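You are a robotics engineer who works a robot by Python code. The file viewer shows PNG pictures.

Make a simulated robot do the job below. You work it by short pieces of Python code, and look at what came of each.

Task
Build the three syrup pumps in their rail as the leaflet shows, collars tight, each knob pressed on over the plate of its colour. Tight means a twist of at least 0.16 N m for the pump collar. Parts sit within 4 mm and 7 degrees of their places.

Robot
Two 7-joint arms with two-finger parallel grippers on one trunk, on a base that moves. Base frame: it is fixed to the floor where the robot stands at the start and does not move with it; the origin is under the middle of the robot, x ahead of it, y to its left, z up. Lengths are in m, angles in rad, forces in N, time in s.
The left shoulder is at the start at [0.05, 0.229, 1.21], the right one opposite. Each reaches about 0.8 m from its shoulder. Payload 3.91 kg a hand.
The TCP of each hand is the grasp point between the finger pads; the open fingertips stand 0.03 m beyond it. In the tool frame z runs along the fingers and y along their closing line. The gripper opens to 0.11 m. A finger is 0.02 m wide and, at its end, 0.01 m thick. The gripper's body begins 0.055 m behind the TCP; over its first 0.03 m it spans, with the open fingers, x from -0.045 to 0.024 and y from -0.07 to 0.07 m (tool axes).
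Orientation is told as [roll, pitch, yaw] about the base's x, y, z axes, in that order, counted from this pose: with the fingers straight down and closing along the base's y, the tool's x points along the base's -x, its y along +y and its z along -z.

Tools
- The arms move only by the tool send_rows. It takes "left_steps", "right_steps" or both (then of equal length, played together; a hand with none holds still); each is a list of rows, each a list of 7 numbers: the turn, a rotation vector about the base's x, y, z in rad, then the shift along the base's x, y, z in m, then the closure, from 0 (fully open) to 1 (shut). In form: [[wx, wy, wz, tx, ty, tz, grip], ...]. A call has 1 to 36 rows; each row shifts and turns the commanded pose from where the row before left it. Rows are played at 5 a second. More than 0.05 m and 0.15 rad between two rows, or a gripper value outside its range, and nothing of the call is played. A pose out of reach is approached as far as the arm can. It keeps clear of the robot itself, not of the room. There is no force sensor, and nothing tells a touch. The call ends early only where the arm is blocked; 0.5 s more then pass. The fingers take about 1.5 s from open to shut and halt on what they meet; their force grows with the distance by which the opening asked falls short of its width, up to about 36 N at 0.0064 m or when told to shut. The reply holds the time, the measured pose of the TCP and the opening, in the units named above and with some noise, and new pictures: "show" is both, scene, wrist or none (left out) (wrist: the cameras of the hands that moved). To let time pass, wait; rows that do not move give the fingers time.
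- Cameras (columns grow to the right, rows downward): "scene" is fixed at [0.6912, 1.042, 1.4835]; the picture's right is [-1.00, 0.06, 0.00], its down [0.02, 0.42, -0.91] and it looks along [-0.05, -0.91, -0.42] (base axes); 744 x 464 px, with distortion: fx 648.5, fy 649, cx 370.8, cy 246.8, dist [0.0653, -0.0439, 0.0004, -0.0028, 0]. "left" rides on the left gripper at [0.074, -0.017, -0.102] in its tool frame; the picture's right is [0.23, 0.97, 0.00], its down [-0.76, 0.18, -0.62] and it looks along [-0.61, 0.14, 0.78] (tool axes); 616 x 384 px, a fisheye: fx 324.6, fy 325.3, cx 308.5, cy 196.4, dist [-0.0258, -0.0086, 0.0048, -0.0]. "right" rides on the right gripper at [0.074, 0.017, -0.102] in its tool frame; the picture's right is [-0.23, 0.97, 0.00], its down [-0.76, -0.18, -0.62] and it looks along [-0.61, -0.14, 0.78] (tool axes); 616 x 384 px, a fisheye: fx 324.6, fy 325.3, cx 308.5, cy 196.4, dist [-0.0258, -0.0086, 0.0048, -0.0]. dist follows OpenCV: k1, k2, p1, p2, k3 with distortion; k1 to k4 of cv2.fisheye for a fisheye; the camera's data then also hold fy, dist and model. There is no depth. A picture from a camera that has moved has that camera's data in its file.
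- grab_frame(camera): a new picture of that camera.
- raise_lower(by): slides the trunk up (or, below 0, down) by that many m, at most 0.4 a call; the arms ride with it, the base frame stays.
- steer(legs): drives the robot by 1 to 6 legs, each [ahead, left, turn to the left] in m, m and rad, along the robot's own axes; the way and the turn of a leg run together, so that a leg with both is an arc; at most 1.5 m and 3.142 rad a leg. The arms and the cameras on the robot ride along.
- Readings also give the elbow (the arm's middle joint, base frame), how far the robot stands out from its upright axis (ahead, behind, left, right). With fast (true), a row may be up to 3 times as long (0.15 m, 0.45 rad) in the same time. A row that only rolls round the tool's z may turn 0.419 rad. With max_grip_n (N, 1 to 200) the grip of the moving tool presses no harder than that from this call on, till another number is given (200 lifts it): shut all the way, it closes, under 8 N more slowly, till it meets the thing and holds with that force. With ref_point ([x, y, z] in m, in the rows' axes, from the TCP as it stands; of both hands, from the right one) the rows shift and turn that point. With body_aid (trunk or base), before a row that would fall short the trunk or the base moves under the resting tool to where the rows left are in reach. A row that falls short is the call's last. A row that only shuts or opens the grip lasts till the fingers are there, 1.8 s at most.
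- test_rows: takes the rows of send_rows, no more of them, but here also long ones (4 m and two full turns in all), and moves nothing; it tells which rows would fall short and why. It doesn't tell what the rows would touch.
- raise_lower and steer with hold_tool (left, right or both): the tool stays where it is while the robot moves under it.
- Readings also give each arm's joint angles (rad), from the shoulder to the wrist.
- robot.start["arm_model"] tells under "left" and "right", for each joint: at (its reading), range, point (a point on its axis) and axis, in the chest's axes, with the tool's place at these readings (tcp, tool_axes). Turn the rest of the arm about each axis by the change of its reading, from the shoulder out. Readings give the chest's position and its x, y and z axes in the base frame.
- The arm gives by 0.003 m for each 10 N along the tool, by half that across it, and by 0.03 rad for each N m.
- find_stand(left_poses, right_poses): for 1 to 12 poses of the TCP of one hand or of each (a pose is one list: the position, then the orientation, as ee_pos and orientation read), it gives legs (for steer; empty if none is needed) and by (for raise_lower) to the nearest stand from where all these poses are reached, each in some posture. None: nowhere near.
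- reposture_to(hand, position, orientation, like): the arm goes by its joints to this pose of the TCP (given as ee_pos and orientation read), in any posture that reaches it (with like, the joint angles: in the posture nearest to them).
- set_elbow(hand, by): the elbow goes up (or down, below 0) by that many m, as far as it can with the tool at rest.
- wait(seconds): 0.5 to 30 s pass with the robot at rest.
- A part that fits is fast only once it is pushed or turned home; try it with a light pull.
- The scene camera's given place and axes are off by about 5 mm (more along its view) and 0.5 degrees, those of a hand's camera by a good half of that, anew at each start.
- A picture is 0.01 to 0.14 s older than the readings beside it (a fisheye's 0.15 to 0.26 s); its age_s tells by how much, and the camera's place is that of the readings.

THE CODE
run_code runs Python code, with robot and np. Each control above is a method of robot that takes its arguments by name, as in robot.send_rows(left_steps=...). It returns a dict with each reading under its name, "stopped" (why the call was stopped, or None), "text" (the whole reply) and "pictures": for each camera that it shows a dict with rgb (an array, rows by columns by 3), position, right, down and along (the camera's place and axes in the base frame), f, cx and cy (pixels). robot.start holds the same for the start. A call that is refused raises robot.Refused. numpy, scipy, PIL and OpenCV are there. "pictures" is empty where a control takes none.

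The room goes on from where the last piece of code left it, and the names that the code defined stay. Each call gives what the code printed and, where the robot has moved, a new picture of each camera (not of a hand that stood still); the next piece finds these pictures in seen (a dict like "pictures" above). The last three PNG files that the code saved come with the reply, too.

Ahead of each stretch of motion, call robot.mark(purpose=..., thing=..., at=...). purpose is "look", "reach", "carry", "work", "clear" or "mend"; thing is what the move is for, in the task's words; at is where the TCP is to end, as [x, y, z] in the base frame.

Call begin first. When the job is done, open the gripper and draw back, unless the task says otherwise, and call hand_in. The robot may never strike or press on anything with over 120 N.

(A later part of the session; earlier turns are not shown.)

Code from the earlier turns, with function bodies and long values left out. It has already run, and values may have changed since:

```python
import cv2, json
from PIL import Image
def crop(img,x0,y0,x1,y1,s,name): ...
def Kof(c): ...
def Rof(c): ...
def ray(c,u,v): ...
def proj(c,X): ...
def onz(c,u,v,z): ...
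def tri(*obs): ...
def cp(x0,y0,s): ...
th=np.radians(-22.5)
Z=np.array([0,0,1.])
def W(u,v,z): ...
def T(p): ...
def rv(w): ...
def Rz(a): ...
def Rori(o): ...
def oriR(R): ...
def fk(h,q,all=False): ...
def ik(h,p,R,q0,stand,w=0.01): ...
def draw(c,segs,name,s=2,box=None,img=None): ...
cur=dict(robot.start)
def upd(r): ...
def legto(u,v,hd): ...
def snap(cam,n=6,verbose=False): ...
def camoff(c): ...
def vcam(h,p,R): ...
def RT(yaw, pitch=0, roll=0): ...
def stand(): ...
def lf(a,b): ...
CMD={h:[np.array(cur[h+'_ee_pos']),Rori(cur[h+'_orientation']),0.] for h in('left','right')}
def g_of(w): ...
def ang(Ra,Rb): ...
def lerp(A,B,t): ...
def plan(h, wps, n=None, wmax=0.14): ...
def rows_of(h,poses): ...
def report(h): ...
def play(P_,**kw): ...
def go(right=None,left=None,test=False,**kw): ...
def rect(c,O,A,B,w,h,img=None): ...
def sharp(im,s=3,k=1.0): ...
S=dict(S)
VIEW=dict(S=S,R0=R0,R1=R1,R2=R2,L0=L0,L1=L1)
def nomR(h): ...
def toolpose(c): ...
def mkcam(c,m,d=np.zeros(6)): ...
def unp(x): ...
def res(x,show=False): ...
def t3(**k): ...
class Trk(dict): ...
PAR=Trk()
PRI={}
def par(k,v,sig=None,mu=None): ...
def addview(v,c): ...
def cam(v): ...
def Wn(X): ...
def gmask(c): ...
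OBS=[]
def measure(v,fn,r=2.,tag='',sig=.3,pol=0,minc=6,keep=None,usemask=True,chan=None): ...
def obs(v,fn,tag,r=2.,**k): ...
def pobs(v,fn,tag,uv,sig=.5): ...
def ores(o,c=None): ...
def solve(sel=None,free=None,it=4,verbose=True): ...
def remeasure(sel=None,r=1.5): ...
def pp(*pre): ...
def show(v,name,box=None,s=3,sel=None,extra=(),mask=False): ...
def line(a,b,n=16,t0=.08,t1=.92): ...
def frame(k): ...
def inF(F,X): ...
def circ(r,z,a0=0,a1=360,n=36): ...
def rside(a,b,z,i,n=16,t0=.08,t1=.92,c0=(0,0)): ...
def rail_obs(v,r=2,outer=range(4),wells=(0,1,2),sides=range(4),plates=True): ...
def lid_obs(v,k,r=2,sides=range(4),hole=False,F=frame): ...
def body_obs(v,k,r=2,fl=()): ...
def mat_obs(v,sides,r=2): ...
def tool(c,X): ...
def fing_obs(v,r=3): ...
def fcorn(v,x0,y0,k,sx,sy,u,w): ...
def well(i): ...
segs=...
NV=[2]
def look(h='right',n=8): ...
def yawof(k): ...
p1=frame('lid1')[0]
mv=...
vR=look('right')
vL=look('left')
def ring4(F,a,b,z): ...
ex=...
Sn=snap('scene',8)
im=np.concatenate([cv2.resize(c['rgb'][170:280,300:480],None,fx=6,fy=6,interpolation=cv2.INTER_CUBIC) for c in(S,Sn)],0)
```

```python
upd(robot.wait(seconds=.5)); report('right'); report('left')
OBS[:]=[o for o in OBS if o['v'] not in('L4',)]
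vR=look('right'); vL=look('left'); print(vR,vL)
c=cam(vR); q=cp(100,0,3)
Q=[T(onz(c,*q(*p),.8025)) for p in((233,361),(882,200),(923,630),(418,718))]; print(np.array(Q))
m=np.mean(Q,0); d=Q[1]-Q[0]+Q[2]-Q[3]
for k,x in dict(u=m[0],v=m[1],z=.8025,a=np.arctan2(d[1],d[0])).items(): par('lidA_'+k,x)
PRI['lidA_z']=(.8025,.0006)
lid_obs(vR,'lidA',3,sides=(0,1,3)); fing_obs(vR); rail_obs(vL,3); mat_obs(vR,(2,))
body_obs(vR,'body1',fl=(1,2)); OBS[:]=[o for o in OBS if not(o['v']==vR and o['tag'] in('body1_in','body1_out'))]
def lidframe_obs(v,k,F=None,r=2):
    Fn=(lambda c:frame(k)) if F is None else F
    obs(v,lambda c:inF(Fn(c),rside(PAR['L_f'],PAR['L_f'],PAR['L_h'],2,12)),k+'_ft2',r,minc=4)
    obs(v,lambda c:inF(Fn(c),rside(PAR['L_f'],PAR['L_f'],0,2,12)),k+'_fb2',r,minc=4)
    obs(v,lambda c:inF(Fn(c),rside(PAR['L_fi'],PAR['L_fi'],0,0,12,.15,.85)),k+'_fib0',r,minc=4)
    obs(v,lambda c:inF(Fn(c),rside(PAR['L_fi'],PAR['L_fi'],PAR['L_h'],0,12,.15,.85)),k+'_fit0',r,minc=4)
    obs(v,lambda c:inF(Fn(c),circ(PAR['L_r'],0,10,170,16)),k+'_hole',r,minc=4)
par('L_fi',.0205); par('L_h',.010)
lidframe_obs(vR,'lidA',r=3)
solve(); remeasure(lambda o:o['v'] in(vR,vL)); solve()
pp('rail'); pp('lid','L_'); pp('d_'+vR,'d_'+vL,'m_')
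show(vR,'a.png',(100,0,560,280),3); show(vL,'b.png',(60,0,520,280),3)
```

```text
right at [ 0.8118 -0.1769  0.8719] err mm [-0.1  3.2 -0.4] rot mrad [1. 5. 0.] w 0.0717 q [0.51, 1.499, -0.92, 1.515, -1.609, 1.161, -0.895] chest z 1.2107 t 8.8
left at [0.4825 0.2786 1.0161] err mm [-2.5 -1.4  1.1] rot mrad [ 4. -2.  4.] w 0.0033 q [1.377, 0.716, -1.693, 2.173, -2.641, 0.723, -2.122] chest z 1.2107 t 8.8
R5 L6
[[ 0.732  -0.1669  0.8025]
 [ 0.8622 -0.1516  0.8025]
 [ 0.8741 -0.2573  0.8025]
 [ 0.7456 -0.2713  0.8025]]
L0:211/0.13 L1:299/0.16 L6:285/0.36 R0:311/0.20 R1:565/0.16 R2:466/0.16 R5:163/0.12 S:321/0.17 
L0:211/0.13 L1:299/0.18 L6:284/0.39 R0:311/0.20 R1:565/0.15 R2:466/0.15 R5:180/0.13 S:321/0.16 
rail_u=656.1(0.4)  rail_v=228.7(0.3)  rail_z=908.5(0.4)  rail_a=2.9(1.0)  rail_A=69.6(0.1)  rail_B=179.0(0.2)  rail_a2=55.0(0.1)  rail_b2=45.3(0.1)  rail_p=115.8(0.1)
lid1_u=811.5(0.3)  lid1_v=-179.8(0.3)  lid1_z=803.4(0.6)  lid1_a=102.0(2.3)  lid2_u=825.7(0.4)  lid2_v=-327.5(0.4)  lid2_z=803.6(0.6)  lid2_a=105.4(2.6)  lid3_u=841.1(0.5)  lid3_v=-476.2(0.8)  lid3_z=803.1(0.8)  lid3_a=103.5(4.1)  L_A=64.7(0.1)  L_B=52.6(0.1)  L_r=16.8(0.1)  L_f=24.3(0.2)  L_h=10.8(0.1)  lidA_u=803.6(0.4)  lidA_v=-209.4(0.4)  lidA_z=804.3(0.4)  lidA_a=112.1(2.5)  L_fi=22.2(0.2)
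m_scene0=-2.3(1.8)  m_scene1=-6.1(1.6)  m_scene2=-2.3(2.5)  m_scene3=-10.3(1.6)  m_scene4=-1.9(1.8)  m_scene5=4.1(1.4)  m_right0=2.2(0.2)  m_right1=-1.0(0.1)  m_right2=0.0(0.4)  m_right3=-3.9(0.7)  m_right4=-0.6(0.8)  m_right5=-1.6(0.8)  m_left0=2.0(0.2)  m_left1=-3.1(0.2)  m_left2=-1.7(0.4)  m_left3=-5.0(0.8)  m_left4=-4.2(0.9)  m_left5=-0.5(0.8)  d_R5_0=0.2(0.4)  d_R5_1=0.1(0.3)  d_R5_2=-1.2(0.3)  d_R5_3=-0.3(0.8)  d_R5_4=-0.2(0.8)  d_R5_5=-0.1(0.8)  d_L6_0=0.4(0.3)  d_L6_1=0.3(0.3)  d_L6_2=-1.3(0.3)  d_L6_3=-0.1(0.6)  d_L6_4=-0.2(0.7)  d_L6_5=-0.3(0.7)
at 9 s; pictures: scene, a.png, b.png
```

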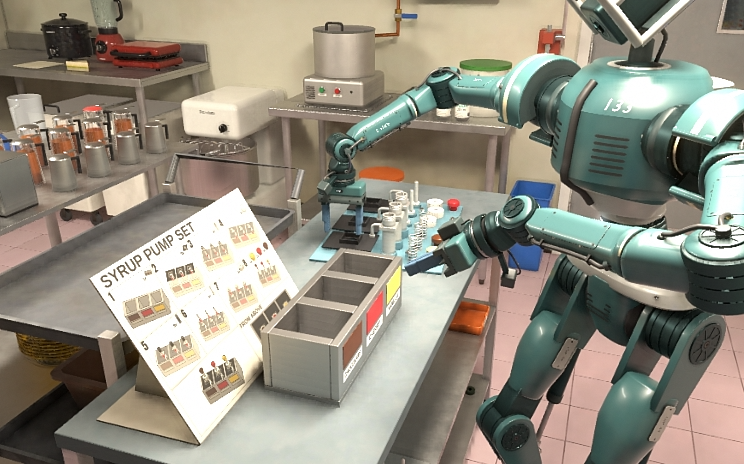

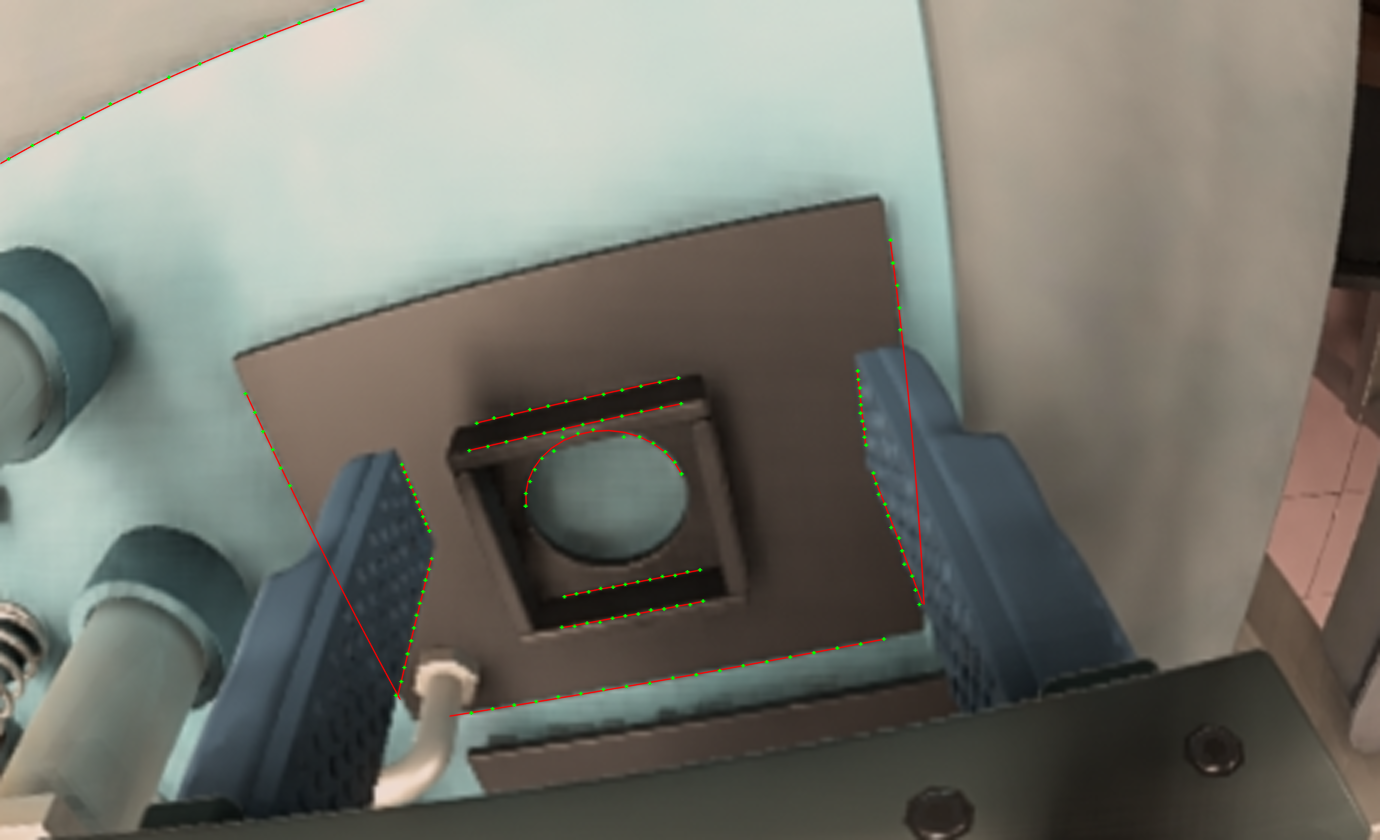

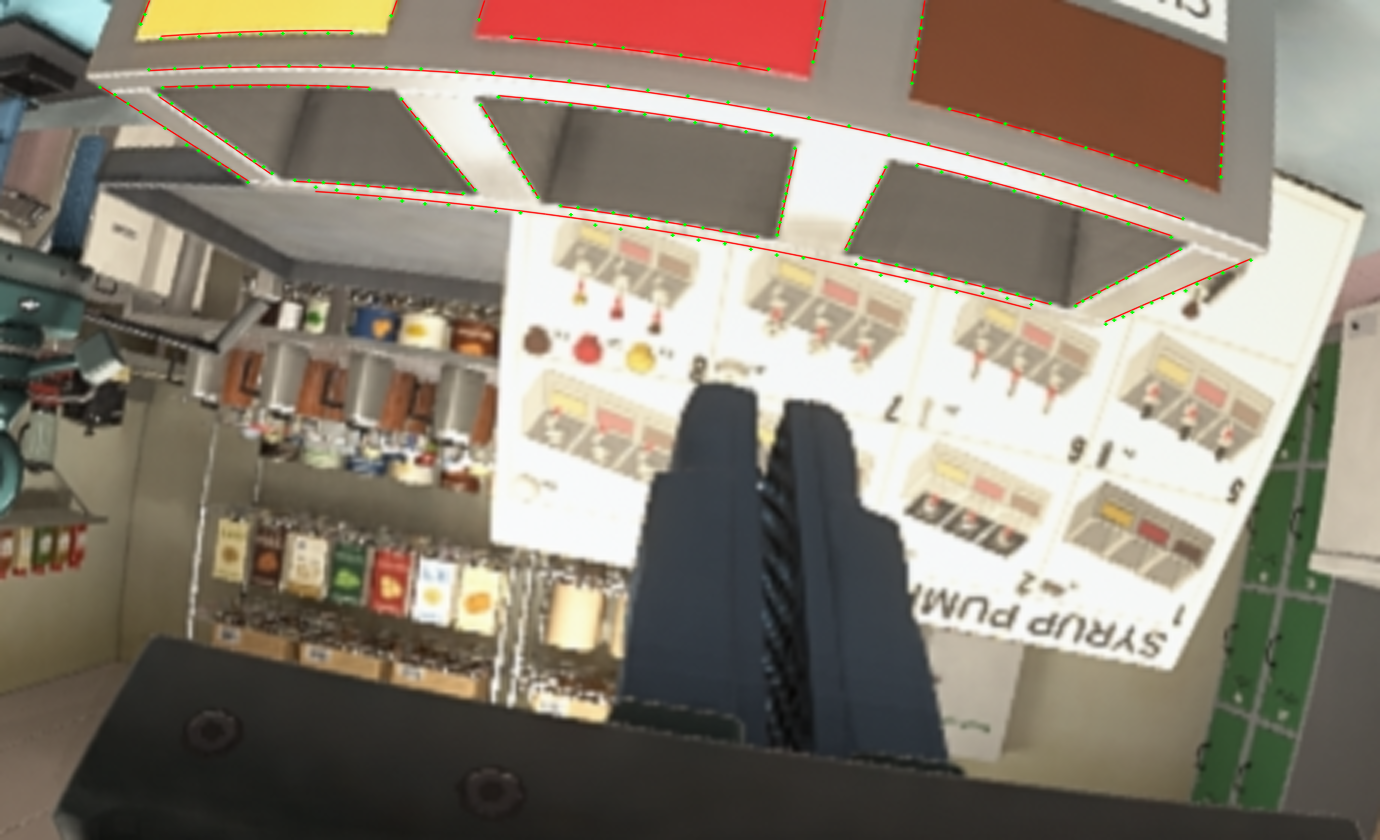

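```python
import inspect
GAM=[1.0]
_measure0=measure
def measure(v,fn,r=2.,tag='',sig=.3,**kw):
    c=VIEW[v]; keep=c.get('rgbf'); base=c['rgb'].astype(np.float32) if keep is None else keep
    g=GAM[0]
    if c.get('lin_g')!=g: c['lin']=((base/255.)**g*255).astype(np.float32); c['lin_g']=g
    c['rgbf']=c['lin']; mc=kw.get('minc',6); kw2=dict(kw); kw2['minc']=mc if g==1 else mc*.25
    try: o=_measure0(v,fn,r,tag,sig,**kw2)
    finally:
        if keep is None: del c['rgbf']
        else: c['rgbf']=keep
    o['kw']['minc']=mc
    return o
for k in PRI:
    if k.startswith('d_'): PRI[k]=(0,.0008 if int(k[-1])<3 else .0012)
for g in (1.0,2.2):
    GAM[0]=g; remeasure(); solve(it=3); remeasure(); solve(it=3)
    pp('rail'); pp('lidA','L_','B_','f_'); pp('m_r','m_l'); print({v:np.round([PAR[f'd_{v}_{i}']*1e3 for i in range(6)],1).tolist() for v in VIEW if v not in('S','R3','L4','L2')})
```

```text
L0:219/0.14 L1:303/0.16 L6:284/0.38 R0:298/0.20 R1:564/0.15 R2:464/0.15 R5:182/0.13 S:321/0.16 
L0:223/0.14 L1:303/0.16 L6:284/0.37 R0:300/0.20 R1:563/0.15 R2:464/0.15 R5:182/0.13 S:321/0.16 
rail_u=656.4(0.5)  rail_v=228.9(0.5)  rail_z=908.5(0.6)  rail_a=2.1(1.2)  rail_A=69.8(0.1)  rail_B=179.1(0.3)  rail_a2=55.1(0.1)  rail_b2=45.3(0.1)  rail_p=115.8(0.2)
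L_A=64.7(0.1)  L_B=52.7(0.1)  L_r=16.7(0.1)  L_f=24.3(0.2)  L_h=10.8(0.1)  B_ri=12.1(0.1)  B_ro=15.9(0.1)  B_f=19.7(0.1)  B_fz=-27.3(0.3)  f_a=9.6(0.1)  f_z=30.4(0.4)  f_y=0.7(0.1)  f_a2=9.6(0.1)  lidA_u=803.5(0.7)  lidA_v=-209.6(0.6)  lidA_z=803.5(0.5)  lidA_a=112.3(2.7)  L_fi=22.2(0.2)
m_right0=2.0(0.2)  m_right1=-1.0(0.2)  m_right2=0.1(0.5)  m_right3=-3.6(0.8)  m_right4=-0.7(1.0)  m_right5=-1.5(1.0)  m_left0=2.0(0.2)  m_left1=-2.9(0.2)  m_left2=-1.6(0.5)  m_left3=-4.1(1.0)  m_left4=-5.8(1.2)  m_left5=-0.4(1.0)
{'R0': [0.7, -0.3, -0.1, 0.0, 0.2, 0.2], 'R1': [-0.6, 0.3, 1.6, -0.1, -0.3, 0.5], 'R2': [0.4, -0.1, 0.3, -0.0, -0.8, -0.0], 'L0': [0.6, 0.3, -0.5, 1.2, -0.2, -0.1], 'L1': [-1.5, -0.8, 0.7, 0.6, 1.4, -0.8], 'R5': [0.0, 0.0, -1.9, -0.3, -0.2, -0.0], 'L6': [0.4, 0.7, -1.8, -0.4, -1.1, -0.6]}
L0:228/0.13 L1:303/0.17 L6:285/0.33 R0:311/0.19 R1:562/0.15 R2:466/0.15 R5:182/0.13 S:321/0.17 
L0:231/0.13 L1:302/0.16 L6:285/0.34 R0:309/0.19 R1:566/0.15 R2:466/0.15 R5:183/0.11 S:321/0.17 
rail_u=656.0(0.5)  rail_v=228.8(0.5)  rail_z=908.6(0.6)  rail_a=2.6(1.2)  rail_A=69.6(0.1)  rail_B=178.9(0.3)  rail_a2=55.3(0.1)  rail_b2=45.6(0.1)  rail_p=115.8(0.2)
L_A=65.0(0.1)  L_B=53.0(0.1)  L_r=16.6(0.1)  L_f=24.6(0.2)  L_h=11.5(0.1)  B_ri=12.3(0.1)  B_ro=15.8(0.1)  B_f=19.7(0.1)  B_fz=-27.1(0.3)  f_a=9.6(0.1)  f_z=30.5(0.4)  f_y=0.8(0.1)  f_a2=9.8(0.1)  lidA_u=803.4(0.7)  lidA_v=-210.0(0.6)  lidA_z=803.4(0.5)  lidA_a=113.4(2.7)  L_fi=22.0(0.2)
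m_right0=2.2(0.2)  m_right1=-1.1(0.2)  m_right2=-0.2(0.5)  m_right3=-3.9(0.8)  m_right4=-0.6(1.0)  m_right5=-2.3(1.0)  m_left0=2.1(0.2)  m_left1=-2.9(0.2)  m_left2=-2.1(0.5)  m_left3=-3.4(1.0)  m_left4=-4.3(1.2)  m_left5=-0.4(1.0)
{'R0': [0.7, -0.7, -0.1, -0.1, 0.3, 0.2], 'R1': [-0.6, 0.3, 1.5, -0.4, -0.4, 0.2], 'R2': [0.2, -0.2, 0.2, -0.1, -0.7, -0.0], 'L0': [0.6, 0.5, -0.6, 0.6, 0.0, 0.7], 'L1': [-1.6, -0.3, 0.7, 0.9, 1.2, -1.2], 'R5': [-0.1, -0.1, -1.7, -0.2, -0.1, 0.2], 'L6': [0.8, 0.6, -1.6, -0.5, -1.0, -0.7]}
at 9 s; pictures: none, as the robot has not moved
```

```python
print([(o['tag'],round(float(np.median(ores(o))),2),len(o['idx'])) for o in OBS if o['v']=='L6' and len(o['idx'])])
for h in('left','right','scene'):
    par(f'm_{h}f',0,.004); par(f'm_{h}g',0,.002); par(f'm_{h}x',0,.002); par(f'm_{h}y',0,.002); par(f'm_{h}k',0,.004)
def cam(v):
    c=VIEW[v]; h=c['name']; m=np.array([PAR[f'm_{h}{i}'] for i in range(6)])
    o=mkcam(c,m) if h=='scene' else mkcam(c,m,np.array([PAR[f'd_{v}_{i}'] for i in range(6)]))
    o['f']=c['f']*(1+PAR[f'm_{h}f']); o['fy']=c['fy']*(1+PAR[f'm_{h}f']+PAR[f'm_{h}g']); o['cx']=c['cx']+1e3*PAR[f'm_{h}x']; o['cy']=c['cy']+1e3*PAR[f'm_{h}y']
    o['dist']=np.array(c['dist'],float); o['dist'][0]+=PAR[f'm_{h}k']
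    return o
GAM[0]=1.6; remeasure(); solve(it=3); remeasure(); solve(it=2)
pp('rail','pl'); pp('lidA','L_','B_','f_'); pp('m_r','m_l'); print({v:np.round([PAR[f'd_{v}_{i}']*1e3 for i in range(6)],1).tolist() for v in VIEW if v not in('S','R3','L4','L2')})
print([(o['tag'],round(float(np.median(ores(o))),2),len(o['idx'])) for o in OBS if o['v']=='L6' and len(o['idx'])])
show('L6','a.png',(200,0,500,120),5)
```

```text
[('rail_o0', 0.32, 12), ('rail_o1', 0.63, 30), ('rail_o2', 0.41, 13), ('rail_o3', 0.53, 30), ('rail_w00', -0.5, 12), ('rail_w01', -0.12, 12), ('rail_w02', 0.08, 12), ('rail_w03', -0.37, 12), ('rail_w10', 0.21, 12), ('rail_w11', -0.26, 12), ('rail_w12', -0.21, 12), ('rail_w13', -0.6, 12), ('rail_w20', -0.02, 12), ('rail_w21', -0.31, 12), ('rail_w22', -0.2, 12), ('rail_w23', -0.43, 12), ('rail_pl00', -0.09, 10), ('rail_pl01', -0.22, 1), ('rail_pl03', -0.28, 2), ('rail_pl10', 0.07, 10), ('rail_pl11', -0.05, 5), ('rail_pl13', -0.06, 1), ('rail_pl20', -1.06, 10), ('rail_pl21', 0.16, 10), ('rail_pl23', 0.03, 7)]
L0:226/0.14 L1:303/0.15 L6:286/0.34 R0:304/0.20 R1:566/0.14 R2:466/0.15 R5:183/0.13 S:321/0.18 
L0:226/0.14 L1:303/0.15 L6:286/0.32 R0:305/0.20 R1:565/0.14 R2:467/0.15 R5:183/0.13 S:321/0.18 
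rail_u=656.0(0.6)  rail_v=228.4(0.5)  rail_z=908.8(0.6)  rail_a=1.9(1.3)  rail_A=69.5(0.1)  rail_B=178.7(0.3)  rail_a2=55.1(0.1)  rail_b2=45.4(0.1)  rail_p=115.6(0.2)  pl_w=44.9(0.1)  pl_t=-11.1(0.2)  pl_b=-55.2(19.9)  pl_x=69.8(0.2)
L_A=64.9(0.2)  L_B=52.8(0.1)  L_r=16.7(0.2)  L_f=24.3(0.2)  L_h=11.2(0.1)  B_ri=12.2(0.1)  B_ro=15.9(0.1)  B_f=19.7(0.1)  B_fz=-27.2(0.3)  f_a=9.6(0.1)  f_z=30.5(0.4)  f_y=0.8(0.1)  f_a2=9.6(0.1)  lidA_u=803.6(0.7)  lidA_v=-209.7(0.6)  lidA_z=803.3(0.5)  lidA_a=112.0(2.7)  L_fi=22.1(0.2)
m_right0=2.1(0.3)  m_right1=-1.0(0.2)  m_right2=-0.1(0.6)  m_right3=-0.6(2.5)  m_right4=-3.5(2.8)  m_right5=0.1(2.0)  m_left0=2.5(0.3)  m_left1=-2.8(0.3)  m_left2=-2.6(0.6)  m_left3=-3.2(2.6)  m_left4=-5.7(2.4)  m_left5=-0.5(1.9)  m_leftf=4.2(2.1)  m_leftg=-2.3(1.2)  m_leftx=0.3(1.1)  m_lefty=0.4(0.8)  m_leftk=-0.7(1.4)  m_rightf=-0.3(1.9)  m_rightg=2.4(1.0)  m_rightx=-0.9(1.0)  m_righty=1.3(1.0)  m_rightk=0.3(1.1)
{'R0': [0.8, -0.3, -0.1, 0.2, 0.1, -0.1], 'R1': [-0.7, 0.4, 1.4, -0.3, -0.3, 0.3], 'R2': [0.4, -0.0, 0.1, 0.0, -0.5, -0.2], 'L0': [0.4, 0.4, -0.3, 0.8, -0.2, 0.1], 'L1': [-1.6, -0.7, 0.6, 0.3, 1.1, -0.9], 'R5': [0.2, -0.1, -1.8, -0.3, -0.2, 0.2], 'L6': [0.5, 0.4, -1.4, -0.5, -0.9, -0.4]}
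[('rail_o0', 0.4, 13), ('rail_o1', 0.67, 29), ('rail_o2', 0.35, 13), ('rail_o3', 0.69, 30), ('rail_w00', -0.55, 12), ('rail_w01', -0.09, 12), ('rail_w02', 0.06, 12), ('rail_w03', -0.25, 12), ('rail_w10', 0.2, 12), ('rail_w11', -0.18, 12), ('rail_w12', -0.26, 12), ('rail_w13', -0.45, 12), ('rail_w20', -0.05, 12), ('rail_w21', -0.27, 12), ('rail_w22', -0.23, 12), ('rail_w23', -0.34, 12), ('rail_pl00', -0.03, 10), ('rail_pl01', -0.43, 1), ('rail_pl03', -0.12, 2), ('rail_pl10', 0.13, 10), ('rail_pl11', 0.0, 5), ('rail_pl13', -0.07, 2), ('rail_pl20', -1.09, 10), ('rail_pl21', 0.07, 10), ('rail_pl23', -0.11, 7)]
at 9 s; pictures: a.png
```

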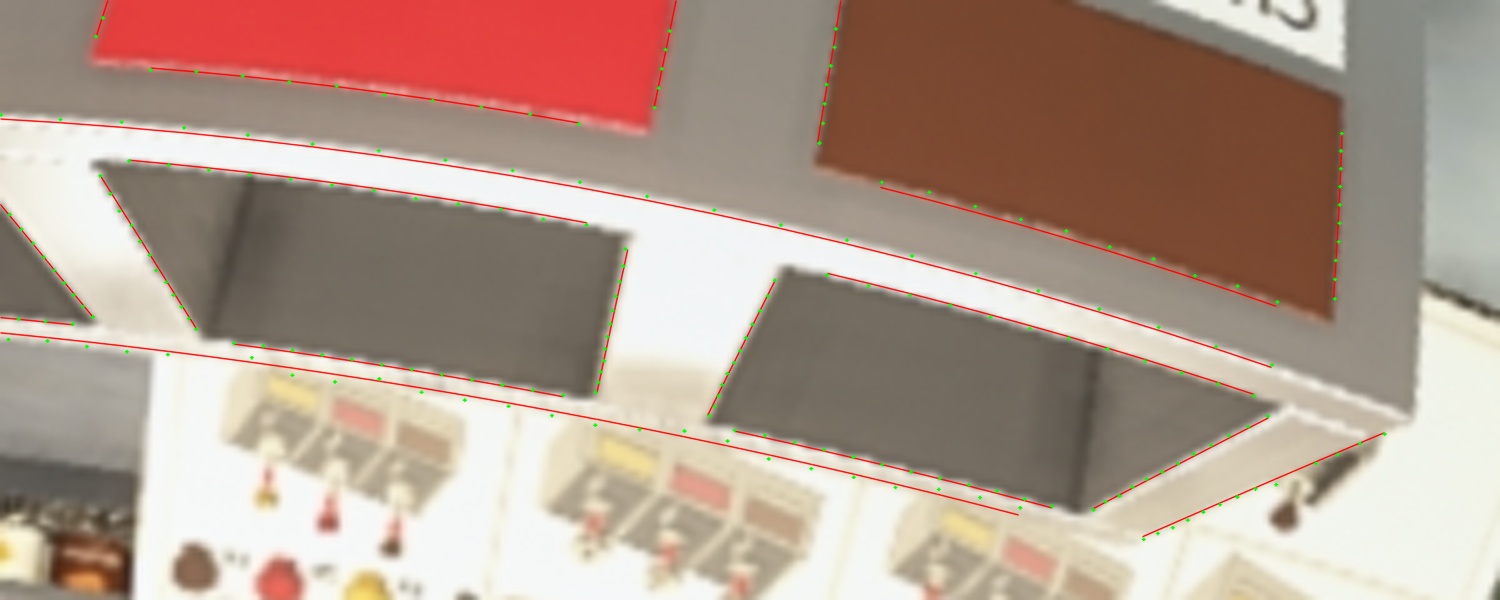

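```python
for h in('left','right','scene'):
    for k in 'fgxyk': par(f'm_{h}{k}',0,1e-6)
def cam(v):
    c=VIEW[v]; h=c['name']; m=np.array([PAR[f'm_{h}{i}'] for i in range(6)])
    return mkcam(c,m) if h=='scene' else mkcam(c,m,np.array([PAR[f'd_{v}_{i}'] for i in range(6)]))
OBS[:]=[o for o in OBS if not(o['v']=='L6' and o['tag'] in('rail_o1','rail_pl20'))]
solve(it=3); pp('rail','lidA','f_','m_right')
def sync(v,h='right'):
    p,R=cam(v)['tool']; CMD[h][0]=p.copy(); CMD[h][1]=R.copy()
def hold(h='right',n=1,g=None,**kw):
    if g is not None: CMD[h][2]=g
    r=upd(robot.send_rows(**{h+'_steps':[[0,0,0,0,0,0,float(CMD[h][2])]]*n},**kw)); report(h); return r
sync('R5')
pA=frame('lidA')[0]; RA=RT(yawof('lidA')-90)
robot.mark(purpose='reach',thing='first lid',at=list(pA+Z*.0325))
go(right=[(pA+Z*.055,RA,g_of(.066),.02,.008),(pA+Z*.0325,None,None,.012)])
vR=look(); lid_obs(vR,'lidA',4,sides=(1,3)); lidframe_obs(vR,'lidA',r=4)
solve(lambda o:o['v']==vR,lambda k:k.startswith('d_')); remeasure(lambda o:o['v']==vR); solve(lambda o:o['v']==vR,lambda k:k.startswith('d_')); pp('d_'+vR)
p,R=cam(vR)['tool']; print('lid in tool',R.T@(pA-p)); show(vR,'a.png',(100,0,560,280),3)
```

```text
L0:226/0.12 L1:303/0.16 L6:247/0.27 R0:305/0.20 R1:565/0.14 R2:467/0.15 R5:183/0.12 S:321/0.18 
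m_right0=2.2(0.2)  m_right1=-1.0(0.2)  m_right2=-0.1(0.5)  m_right3=-3.6(0.8)  m_right4=-0.9(1.0)  m_right5=-1.5(1.0)  rail_u=656.3(0.5)  rail_v=228.8(0.5)  rail_z=908.7(0.6)  rail_a=2.2(1.2)  rail_A=69.7(0.1)  rail_B=178.8(0.3)  rail_a2=55.2(0.1)  rail_b2=45.5(0.1)  rail_p=115.8(0.2)  f_a=9.6(0.1)  f_z=30.4(0.4)  f_y=0.8(0.1)  f_a2=9.7(0.1)  lidA_u=803.5(0.7)  lidA_v=-209.8(0.6)  lidA_z=803.5(0.5)  lidA_a=112.2(2.7)  m_rightf=0.0(1.9)  m_rightg=0.0(1.0)  m_rightx=0.0(1.0)  m_righty=0.0(1.0)  m_rightk=0.0(1.1)
right at [ 0.8013 -0.2111  0.8393] err mm [-2.2 -1.4  3.3] rot mrad [-7. -6. -2.] w 0.0667 q [0.419, 1.539, -0.988, 1.503, -1.569, 1.002, -0.949] chest z 1.2107 t 10.0
R7:86/0.23 
R7:86/0.23 
d_R7_0=-0.0(0.1)  d_R7_1=-0.3(0.1)  d_R7_2=2.3(0.1)  d_R7_3=-0.1(0.8)  d_R7_4=0.1(0.8)  d_R7_5=-0.2(0.8)
lid in tool [0.0021 0.0017 0.0374]
at 10 s; pictures: scene, right, a.png
```

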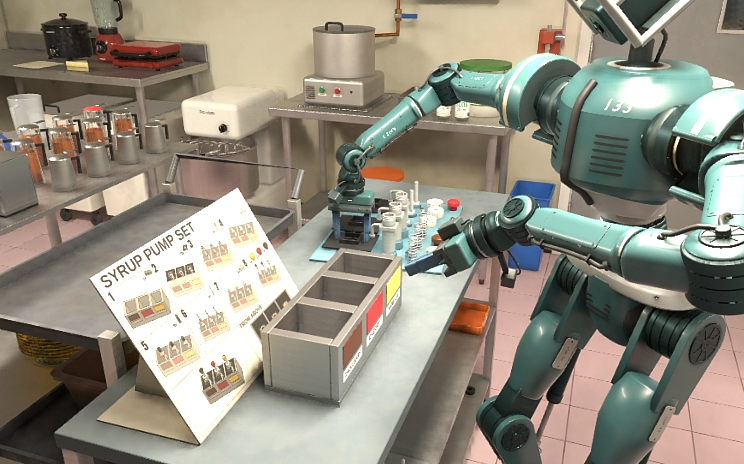

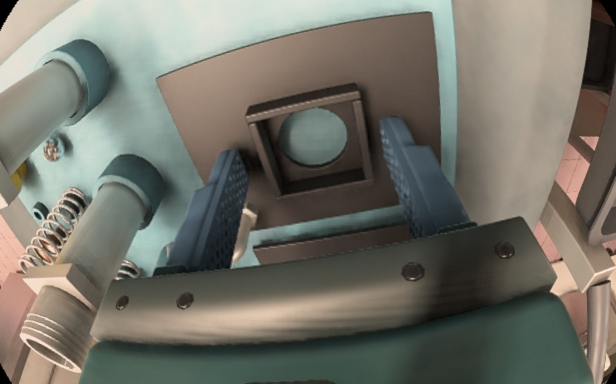

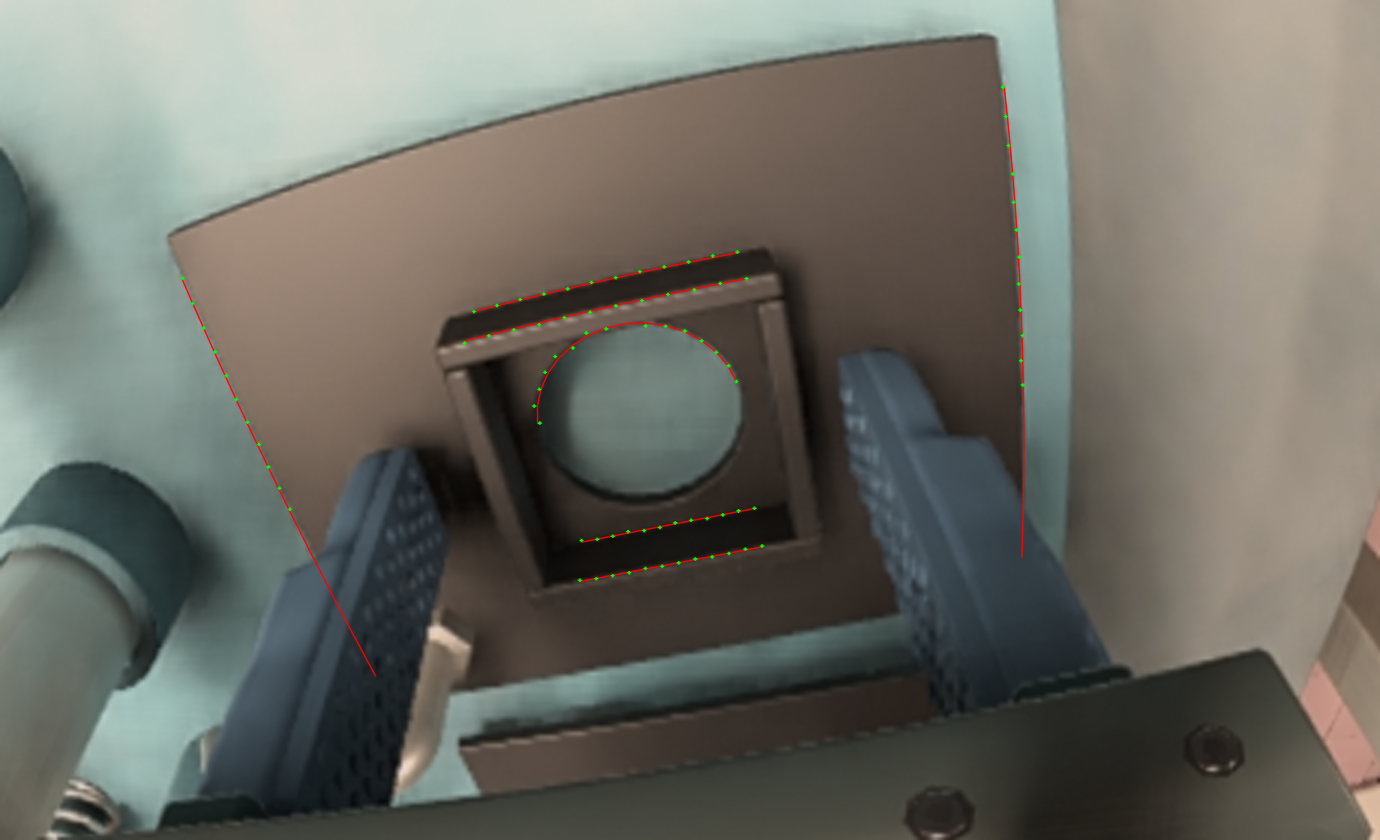

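```python
def loc(v,r=1.5):
    f=lambda k:k.startswith('d_'+v+'_'); s=lambda o:o['v']==v
    solve(s,f,verbose=False); remeasure(s,r); solve(s,f); pp('d_'+v+'_')
upd(robot.wait(seconds=.5)); report('right')
OBS[:]=[o for o in OBS if o['v']!='R7']
vR=look(); lid_obs(vR,'lidA',5,sides=(0,1,3)); lidframe_obs(vR,'lidA',r=4); fing_obs(vR); loc(vR)
p,R=cam(vR)['tool']; print('lid in tool',R.T@(pA-p)); show(vR,'a.png',(100,0,560,280),3)
```

```text
right at [ 0.8013 -0.211   0.8395] err mm [-2.2 -1.3  3.5] rot mrad [-7. -6. -2.] w 0.0667 q [0.419, 1.541, -0.988, 1.503, -1.569, 1.004, -0.948] chest z 1.2107 t 10.5
R8:139/0.23 
d_R8_0=0.3(0.1)  d_R8_1=0.1(0.1)  d_R8_2=-1.3(0.1)  d_R8_3=0.2(0.7)  d_R8_4=-0.1(0.8)  d_R8_5=-0.3(0.7)
lid in tool [0.0015 0.0016 0.034 ]
at 11 s; pictures: scene, a.png
```

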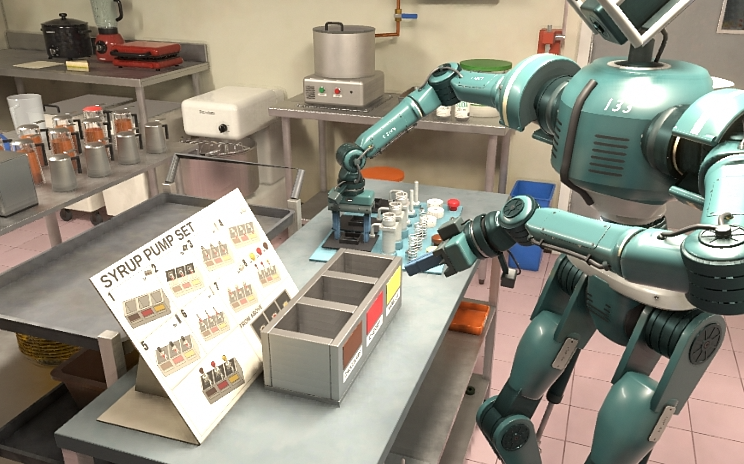

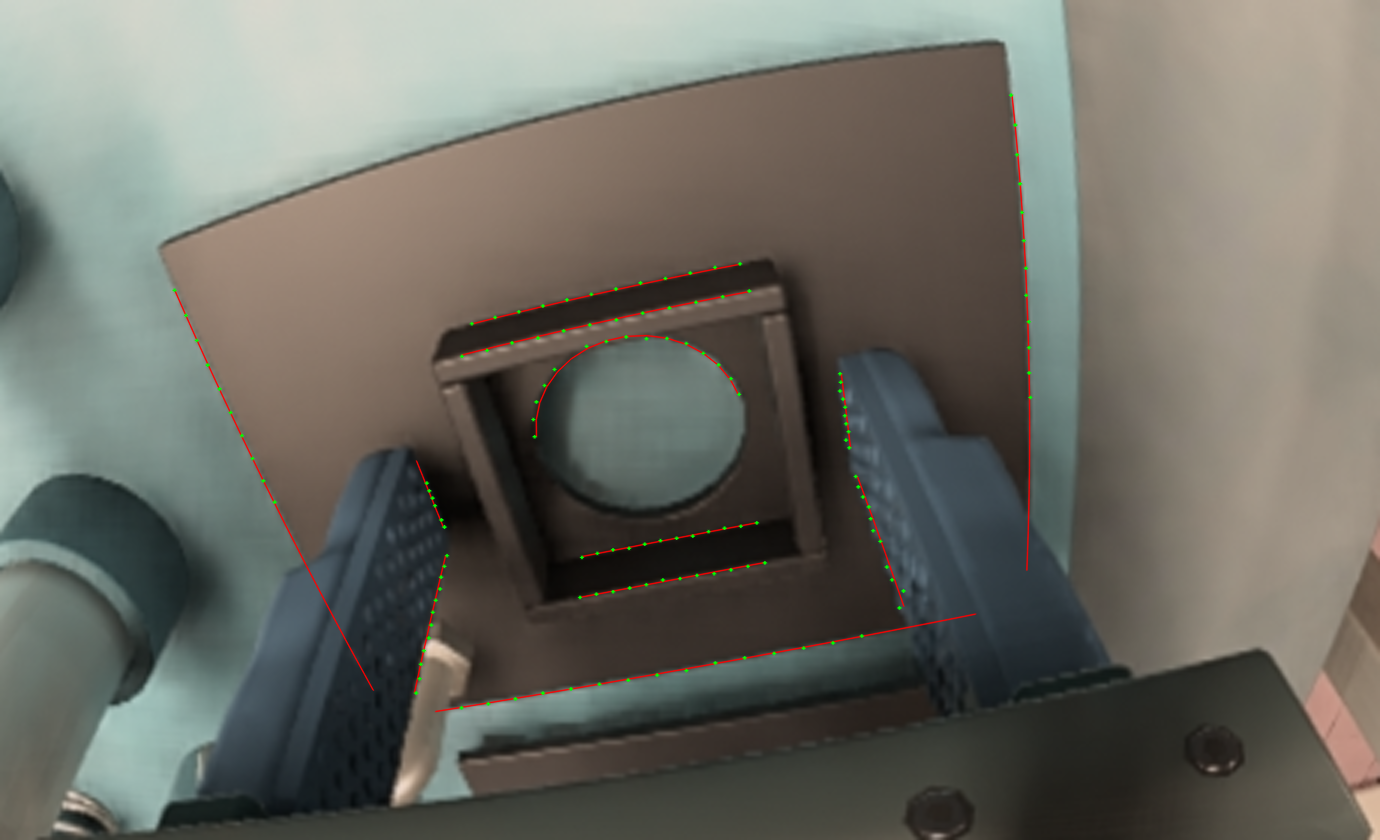

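```python
sync('R8')
robot.mark(purpose='reach',thing='first lid',at=list(pA+Z*.0325))
go(right=[(pA+Z*.0322,RA,g_of(.056),.012)])
hold(g=1.,max_grip_n=30)
print(T(np.array(cur['right_ee_pos'])-pA))
robot.mark(purpose='carry',thing='first lid',at=list(well(3)+Z*.04))
mv=[(CMD['right'][0]+W(.004,0,.02),None,None,.012,.008),(CMD['right'][0]+W(.02,.01,.10),None,None,.03,.03),(W(.80,-.16,1.0),None,None,.045,.04),(W(.72,-.03,1.02),RT(-90),None,.045)]
go(right=mv,test=True)
go(right=mv); upd(robot.wait(seconds=.5)); report('right')
vR=look(); show(vR,'a.png',(100,0,560,280),3)
```

```text
right at [ 0.8025 -0.2098  0.8378] err mm [-1.  -0.   2.1] rot mrad [ 3.  0. -3.] w 0.0561 q [0.421, 1.531, -0.986, 1.487, -1.559, 1.004, -0.963] chest z 1.2108 t 11.7
right at [ 0.8025 -0.21    0.838 ] err mm [-0.9 -0.2  2.3] rot mrad [ 3.  0. -5.] w 0.0492 q [0.419, 1.534, -0.986, 1.491, -1.557, 1.002, -0.962] chest z 1.2108 t 12.5
[-0.0009 -0.0002  0.0345]
right 11 every row is in reach
right at [ 0.7201 -0.032   1.0195] err mm [ 0.1 -2.  -0.5] rot mrad [ 1. -2.  5.] w 0.0492 q [0.796, 1.311, -0.689, 1.958, -1.695, 1.749, -0.244] chest z 1.2133 t 15.2
right at [ 0.7202 -0.0321  1.0194] err mm [ 0.2 -2.1 -0.6] rot mrad [ 4. -3. -4.] w 0.0492 q [0.794, 1.312, -0.688, 1.958, -1.695, 1.747, -0.237] chest z 1.2133 t 15.7
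at 16 s; pictures: scene, right, a.png
```

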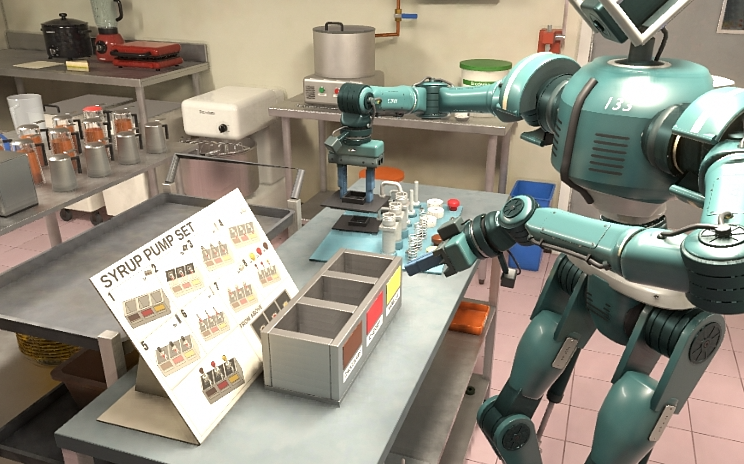

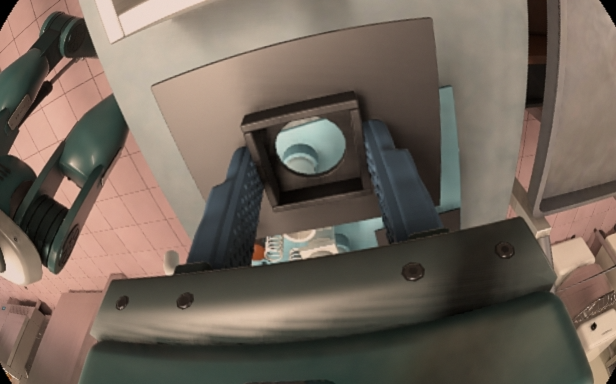

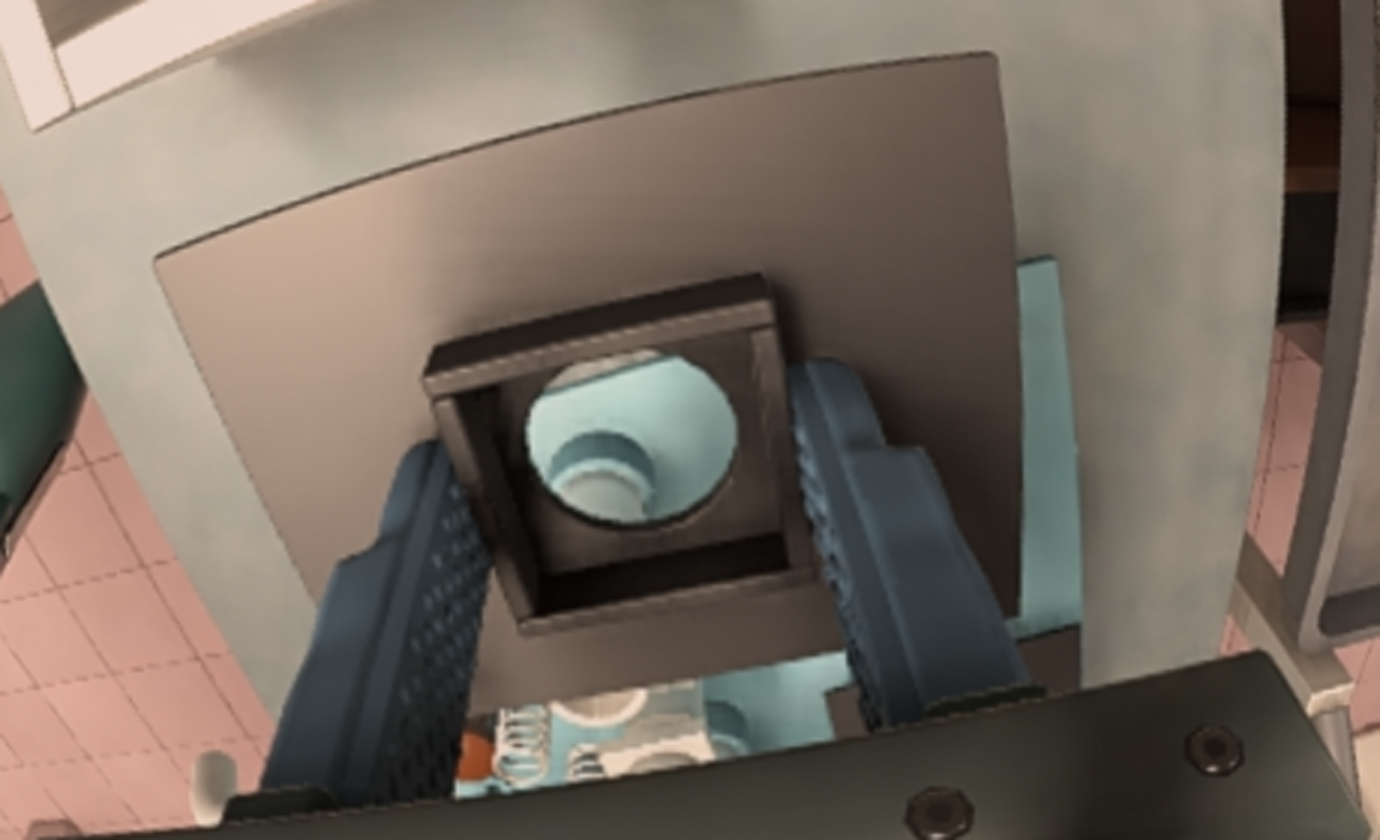

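```python
HREL={}
def newheld(k,xyz,Rrel,sig=(.002,.001,.003,.02,.05,.02)):
    HREL[k]=Rrel
    for n,v,s in zip('xyzabc',list(xyz)+[0,0,0],sig): par(f'{k}_{n}',v,s)
def hrel(k): return np.array([PAR[f'{k}_{n}'] for n in 'xyz']),rv([PAR[f'{k}_{n}'] for n in 'abc'])@HREL[k]
def hframe(k,c):
    p,R=c['tool']; t,Q=hrel(k); return p+R@t,R@Q
REL90=RT(-90).T@Rz(th)
def heldlid(v,k):
    newheld(k,(0,0,.033),REL90)
    lid_obs(v,k,4,sides=(0,1,3),F=hframe); lidframe_obs(v,k,F=lambda c:hframe(k,c),r=3)
    s=lambda o:o['v']==v and o['tag'].startswith(k); f=lambda x:x.startswith(k+'_')
    solve(s,f,verbose=False); remeasure(s); solve(s,f); pp(k+'_')
heldlid(vR,'hA'); show(vR,'a.png',(100,0,560,280),3)
def toolfor(k,p,R):
    t,Q=hrel(k); Rt=R@Q.T; return p-Rt@t,Rt
Rrail=frame('rail')[1]
pt,Rt=toolfor('hA',well(3)+Z*.028,Rrail); print(T(pt))
mv=[(W(.662,.25,1.02),Rt,None,.045,.06),(pt,None,None,.025)]
go(right=mv,test=True)
```

```text
R9:98/0.18 
hA_x=-0.0(0.1)  hA_y=-0.1(0.1)  hA_z=32.8(0.1)  hA_a=2.7(3.4)  hA_b=-3.1(1.6)  hA_c=-5.4(2.6)
[0.6561 0.3446 0.9695]
right 12 every row is in reach
at 16 s; pictures: scene, a.png
```

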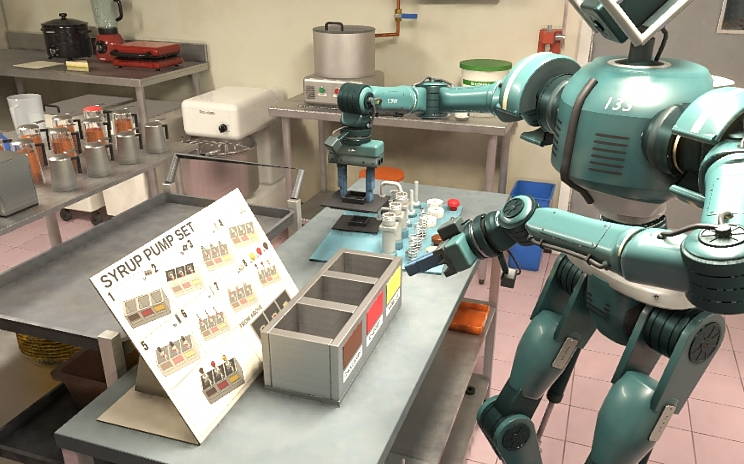

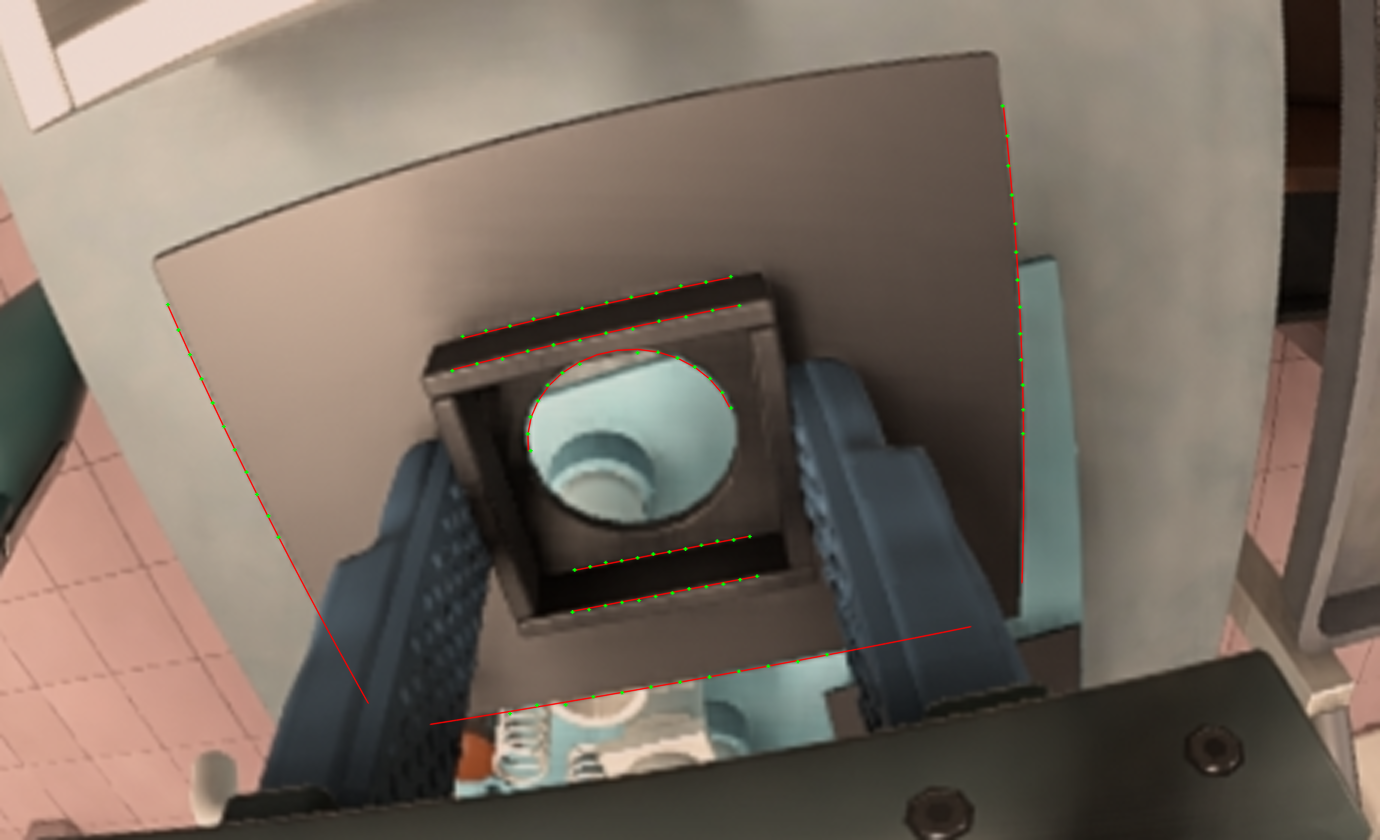

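```python
def settle(): upd(robot.wait(seconds=.5)); report('right')
go(right=mv); settle()
vR=look(); vL=look('left'); print(vR,vL)
exl=lambda c:ring4(hframe('hA',cam(vR)),PAR['L_A'],PAR['L_B'],0)
ex=[ring4(frame('rail'),PAR['rail_A'],PAR['rail_B'],0),exl]+[ring4((well(i),Rrail),PAR['rail_a2'],PAR['rail_b2'],0) for i in(1,2,3)]
show(vR,'a.png',(100,0,560,280),3,extra=ex); show(vL,'b.png',(280,0,540,170),5,extra=ex)
```

```text
right at [0.6556 0.343  0.9678] err mm [-0.4 -1.6 -1.7] rot mrad [ 5. -3. -0.] w 0.0492 q [1.353, 0.101, -1.253, 0.792, -1.936, 1.613, -0.143] chest z 1.213 t 18.6
right at [0.6557 0.3432 0.9675] err mm [-0.4 -1.3 -2. ] rot mrad [ 5. -1. -0.] w 0.0492 q [1.353, 0.101, -1.253, 0.789, -1.936, 1.611, -0.145] chest z 1.213 t 19.1
R10 L11
at 19 s; pictures: scene, right, a.png, b.png
```

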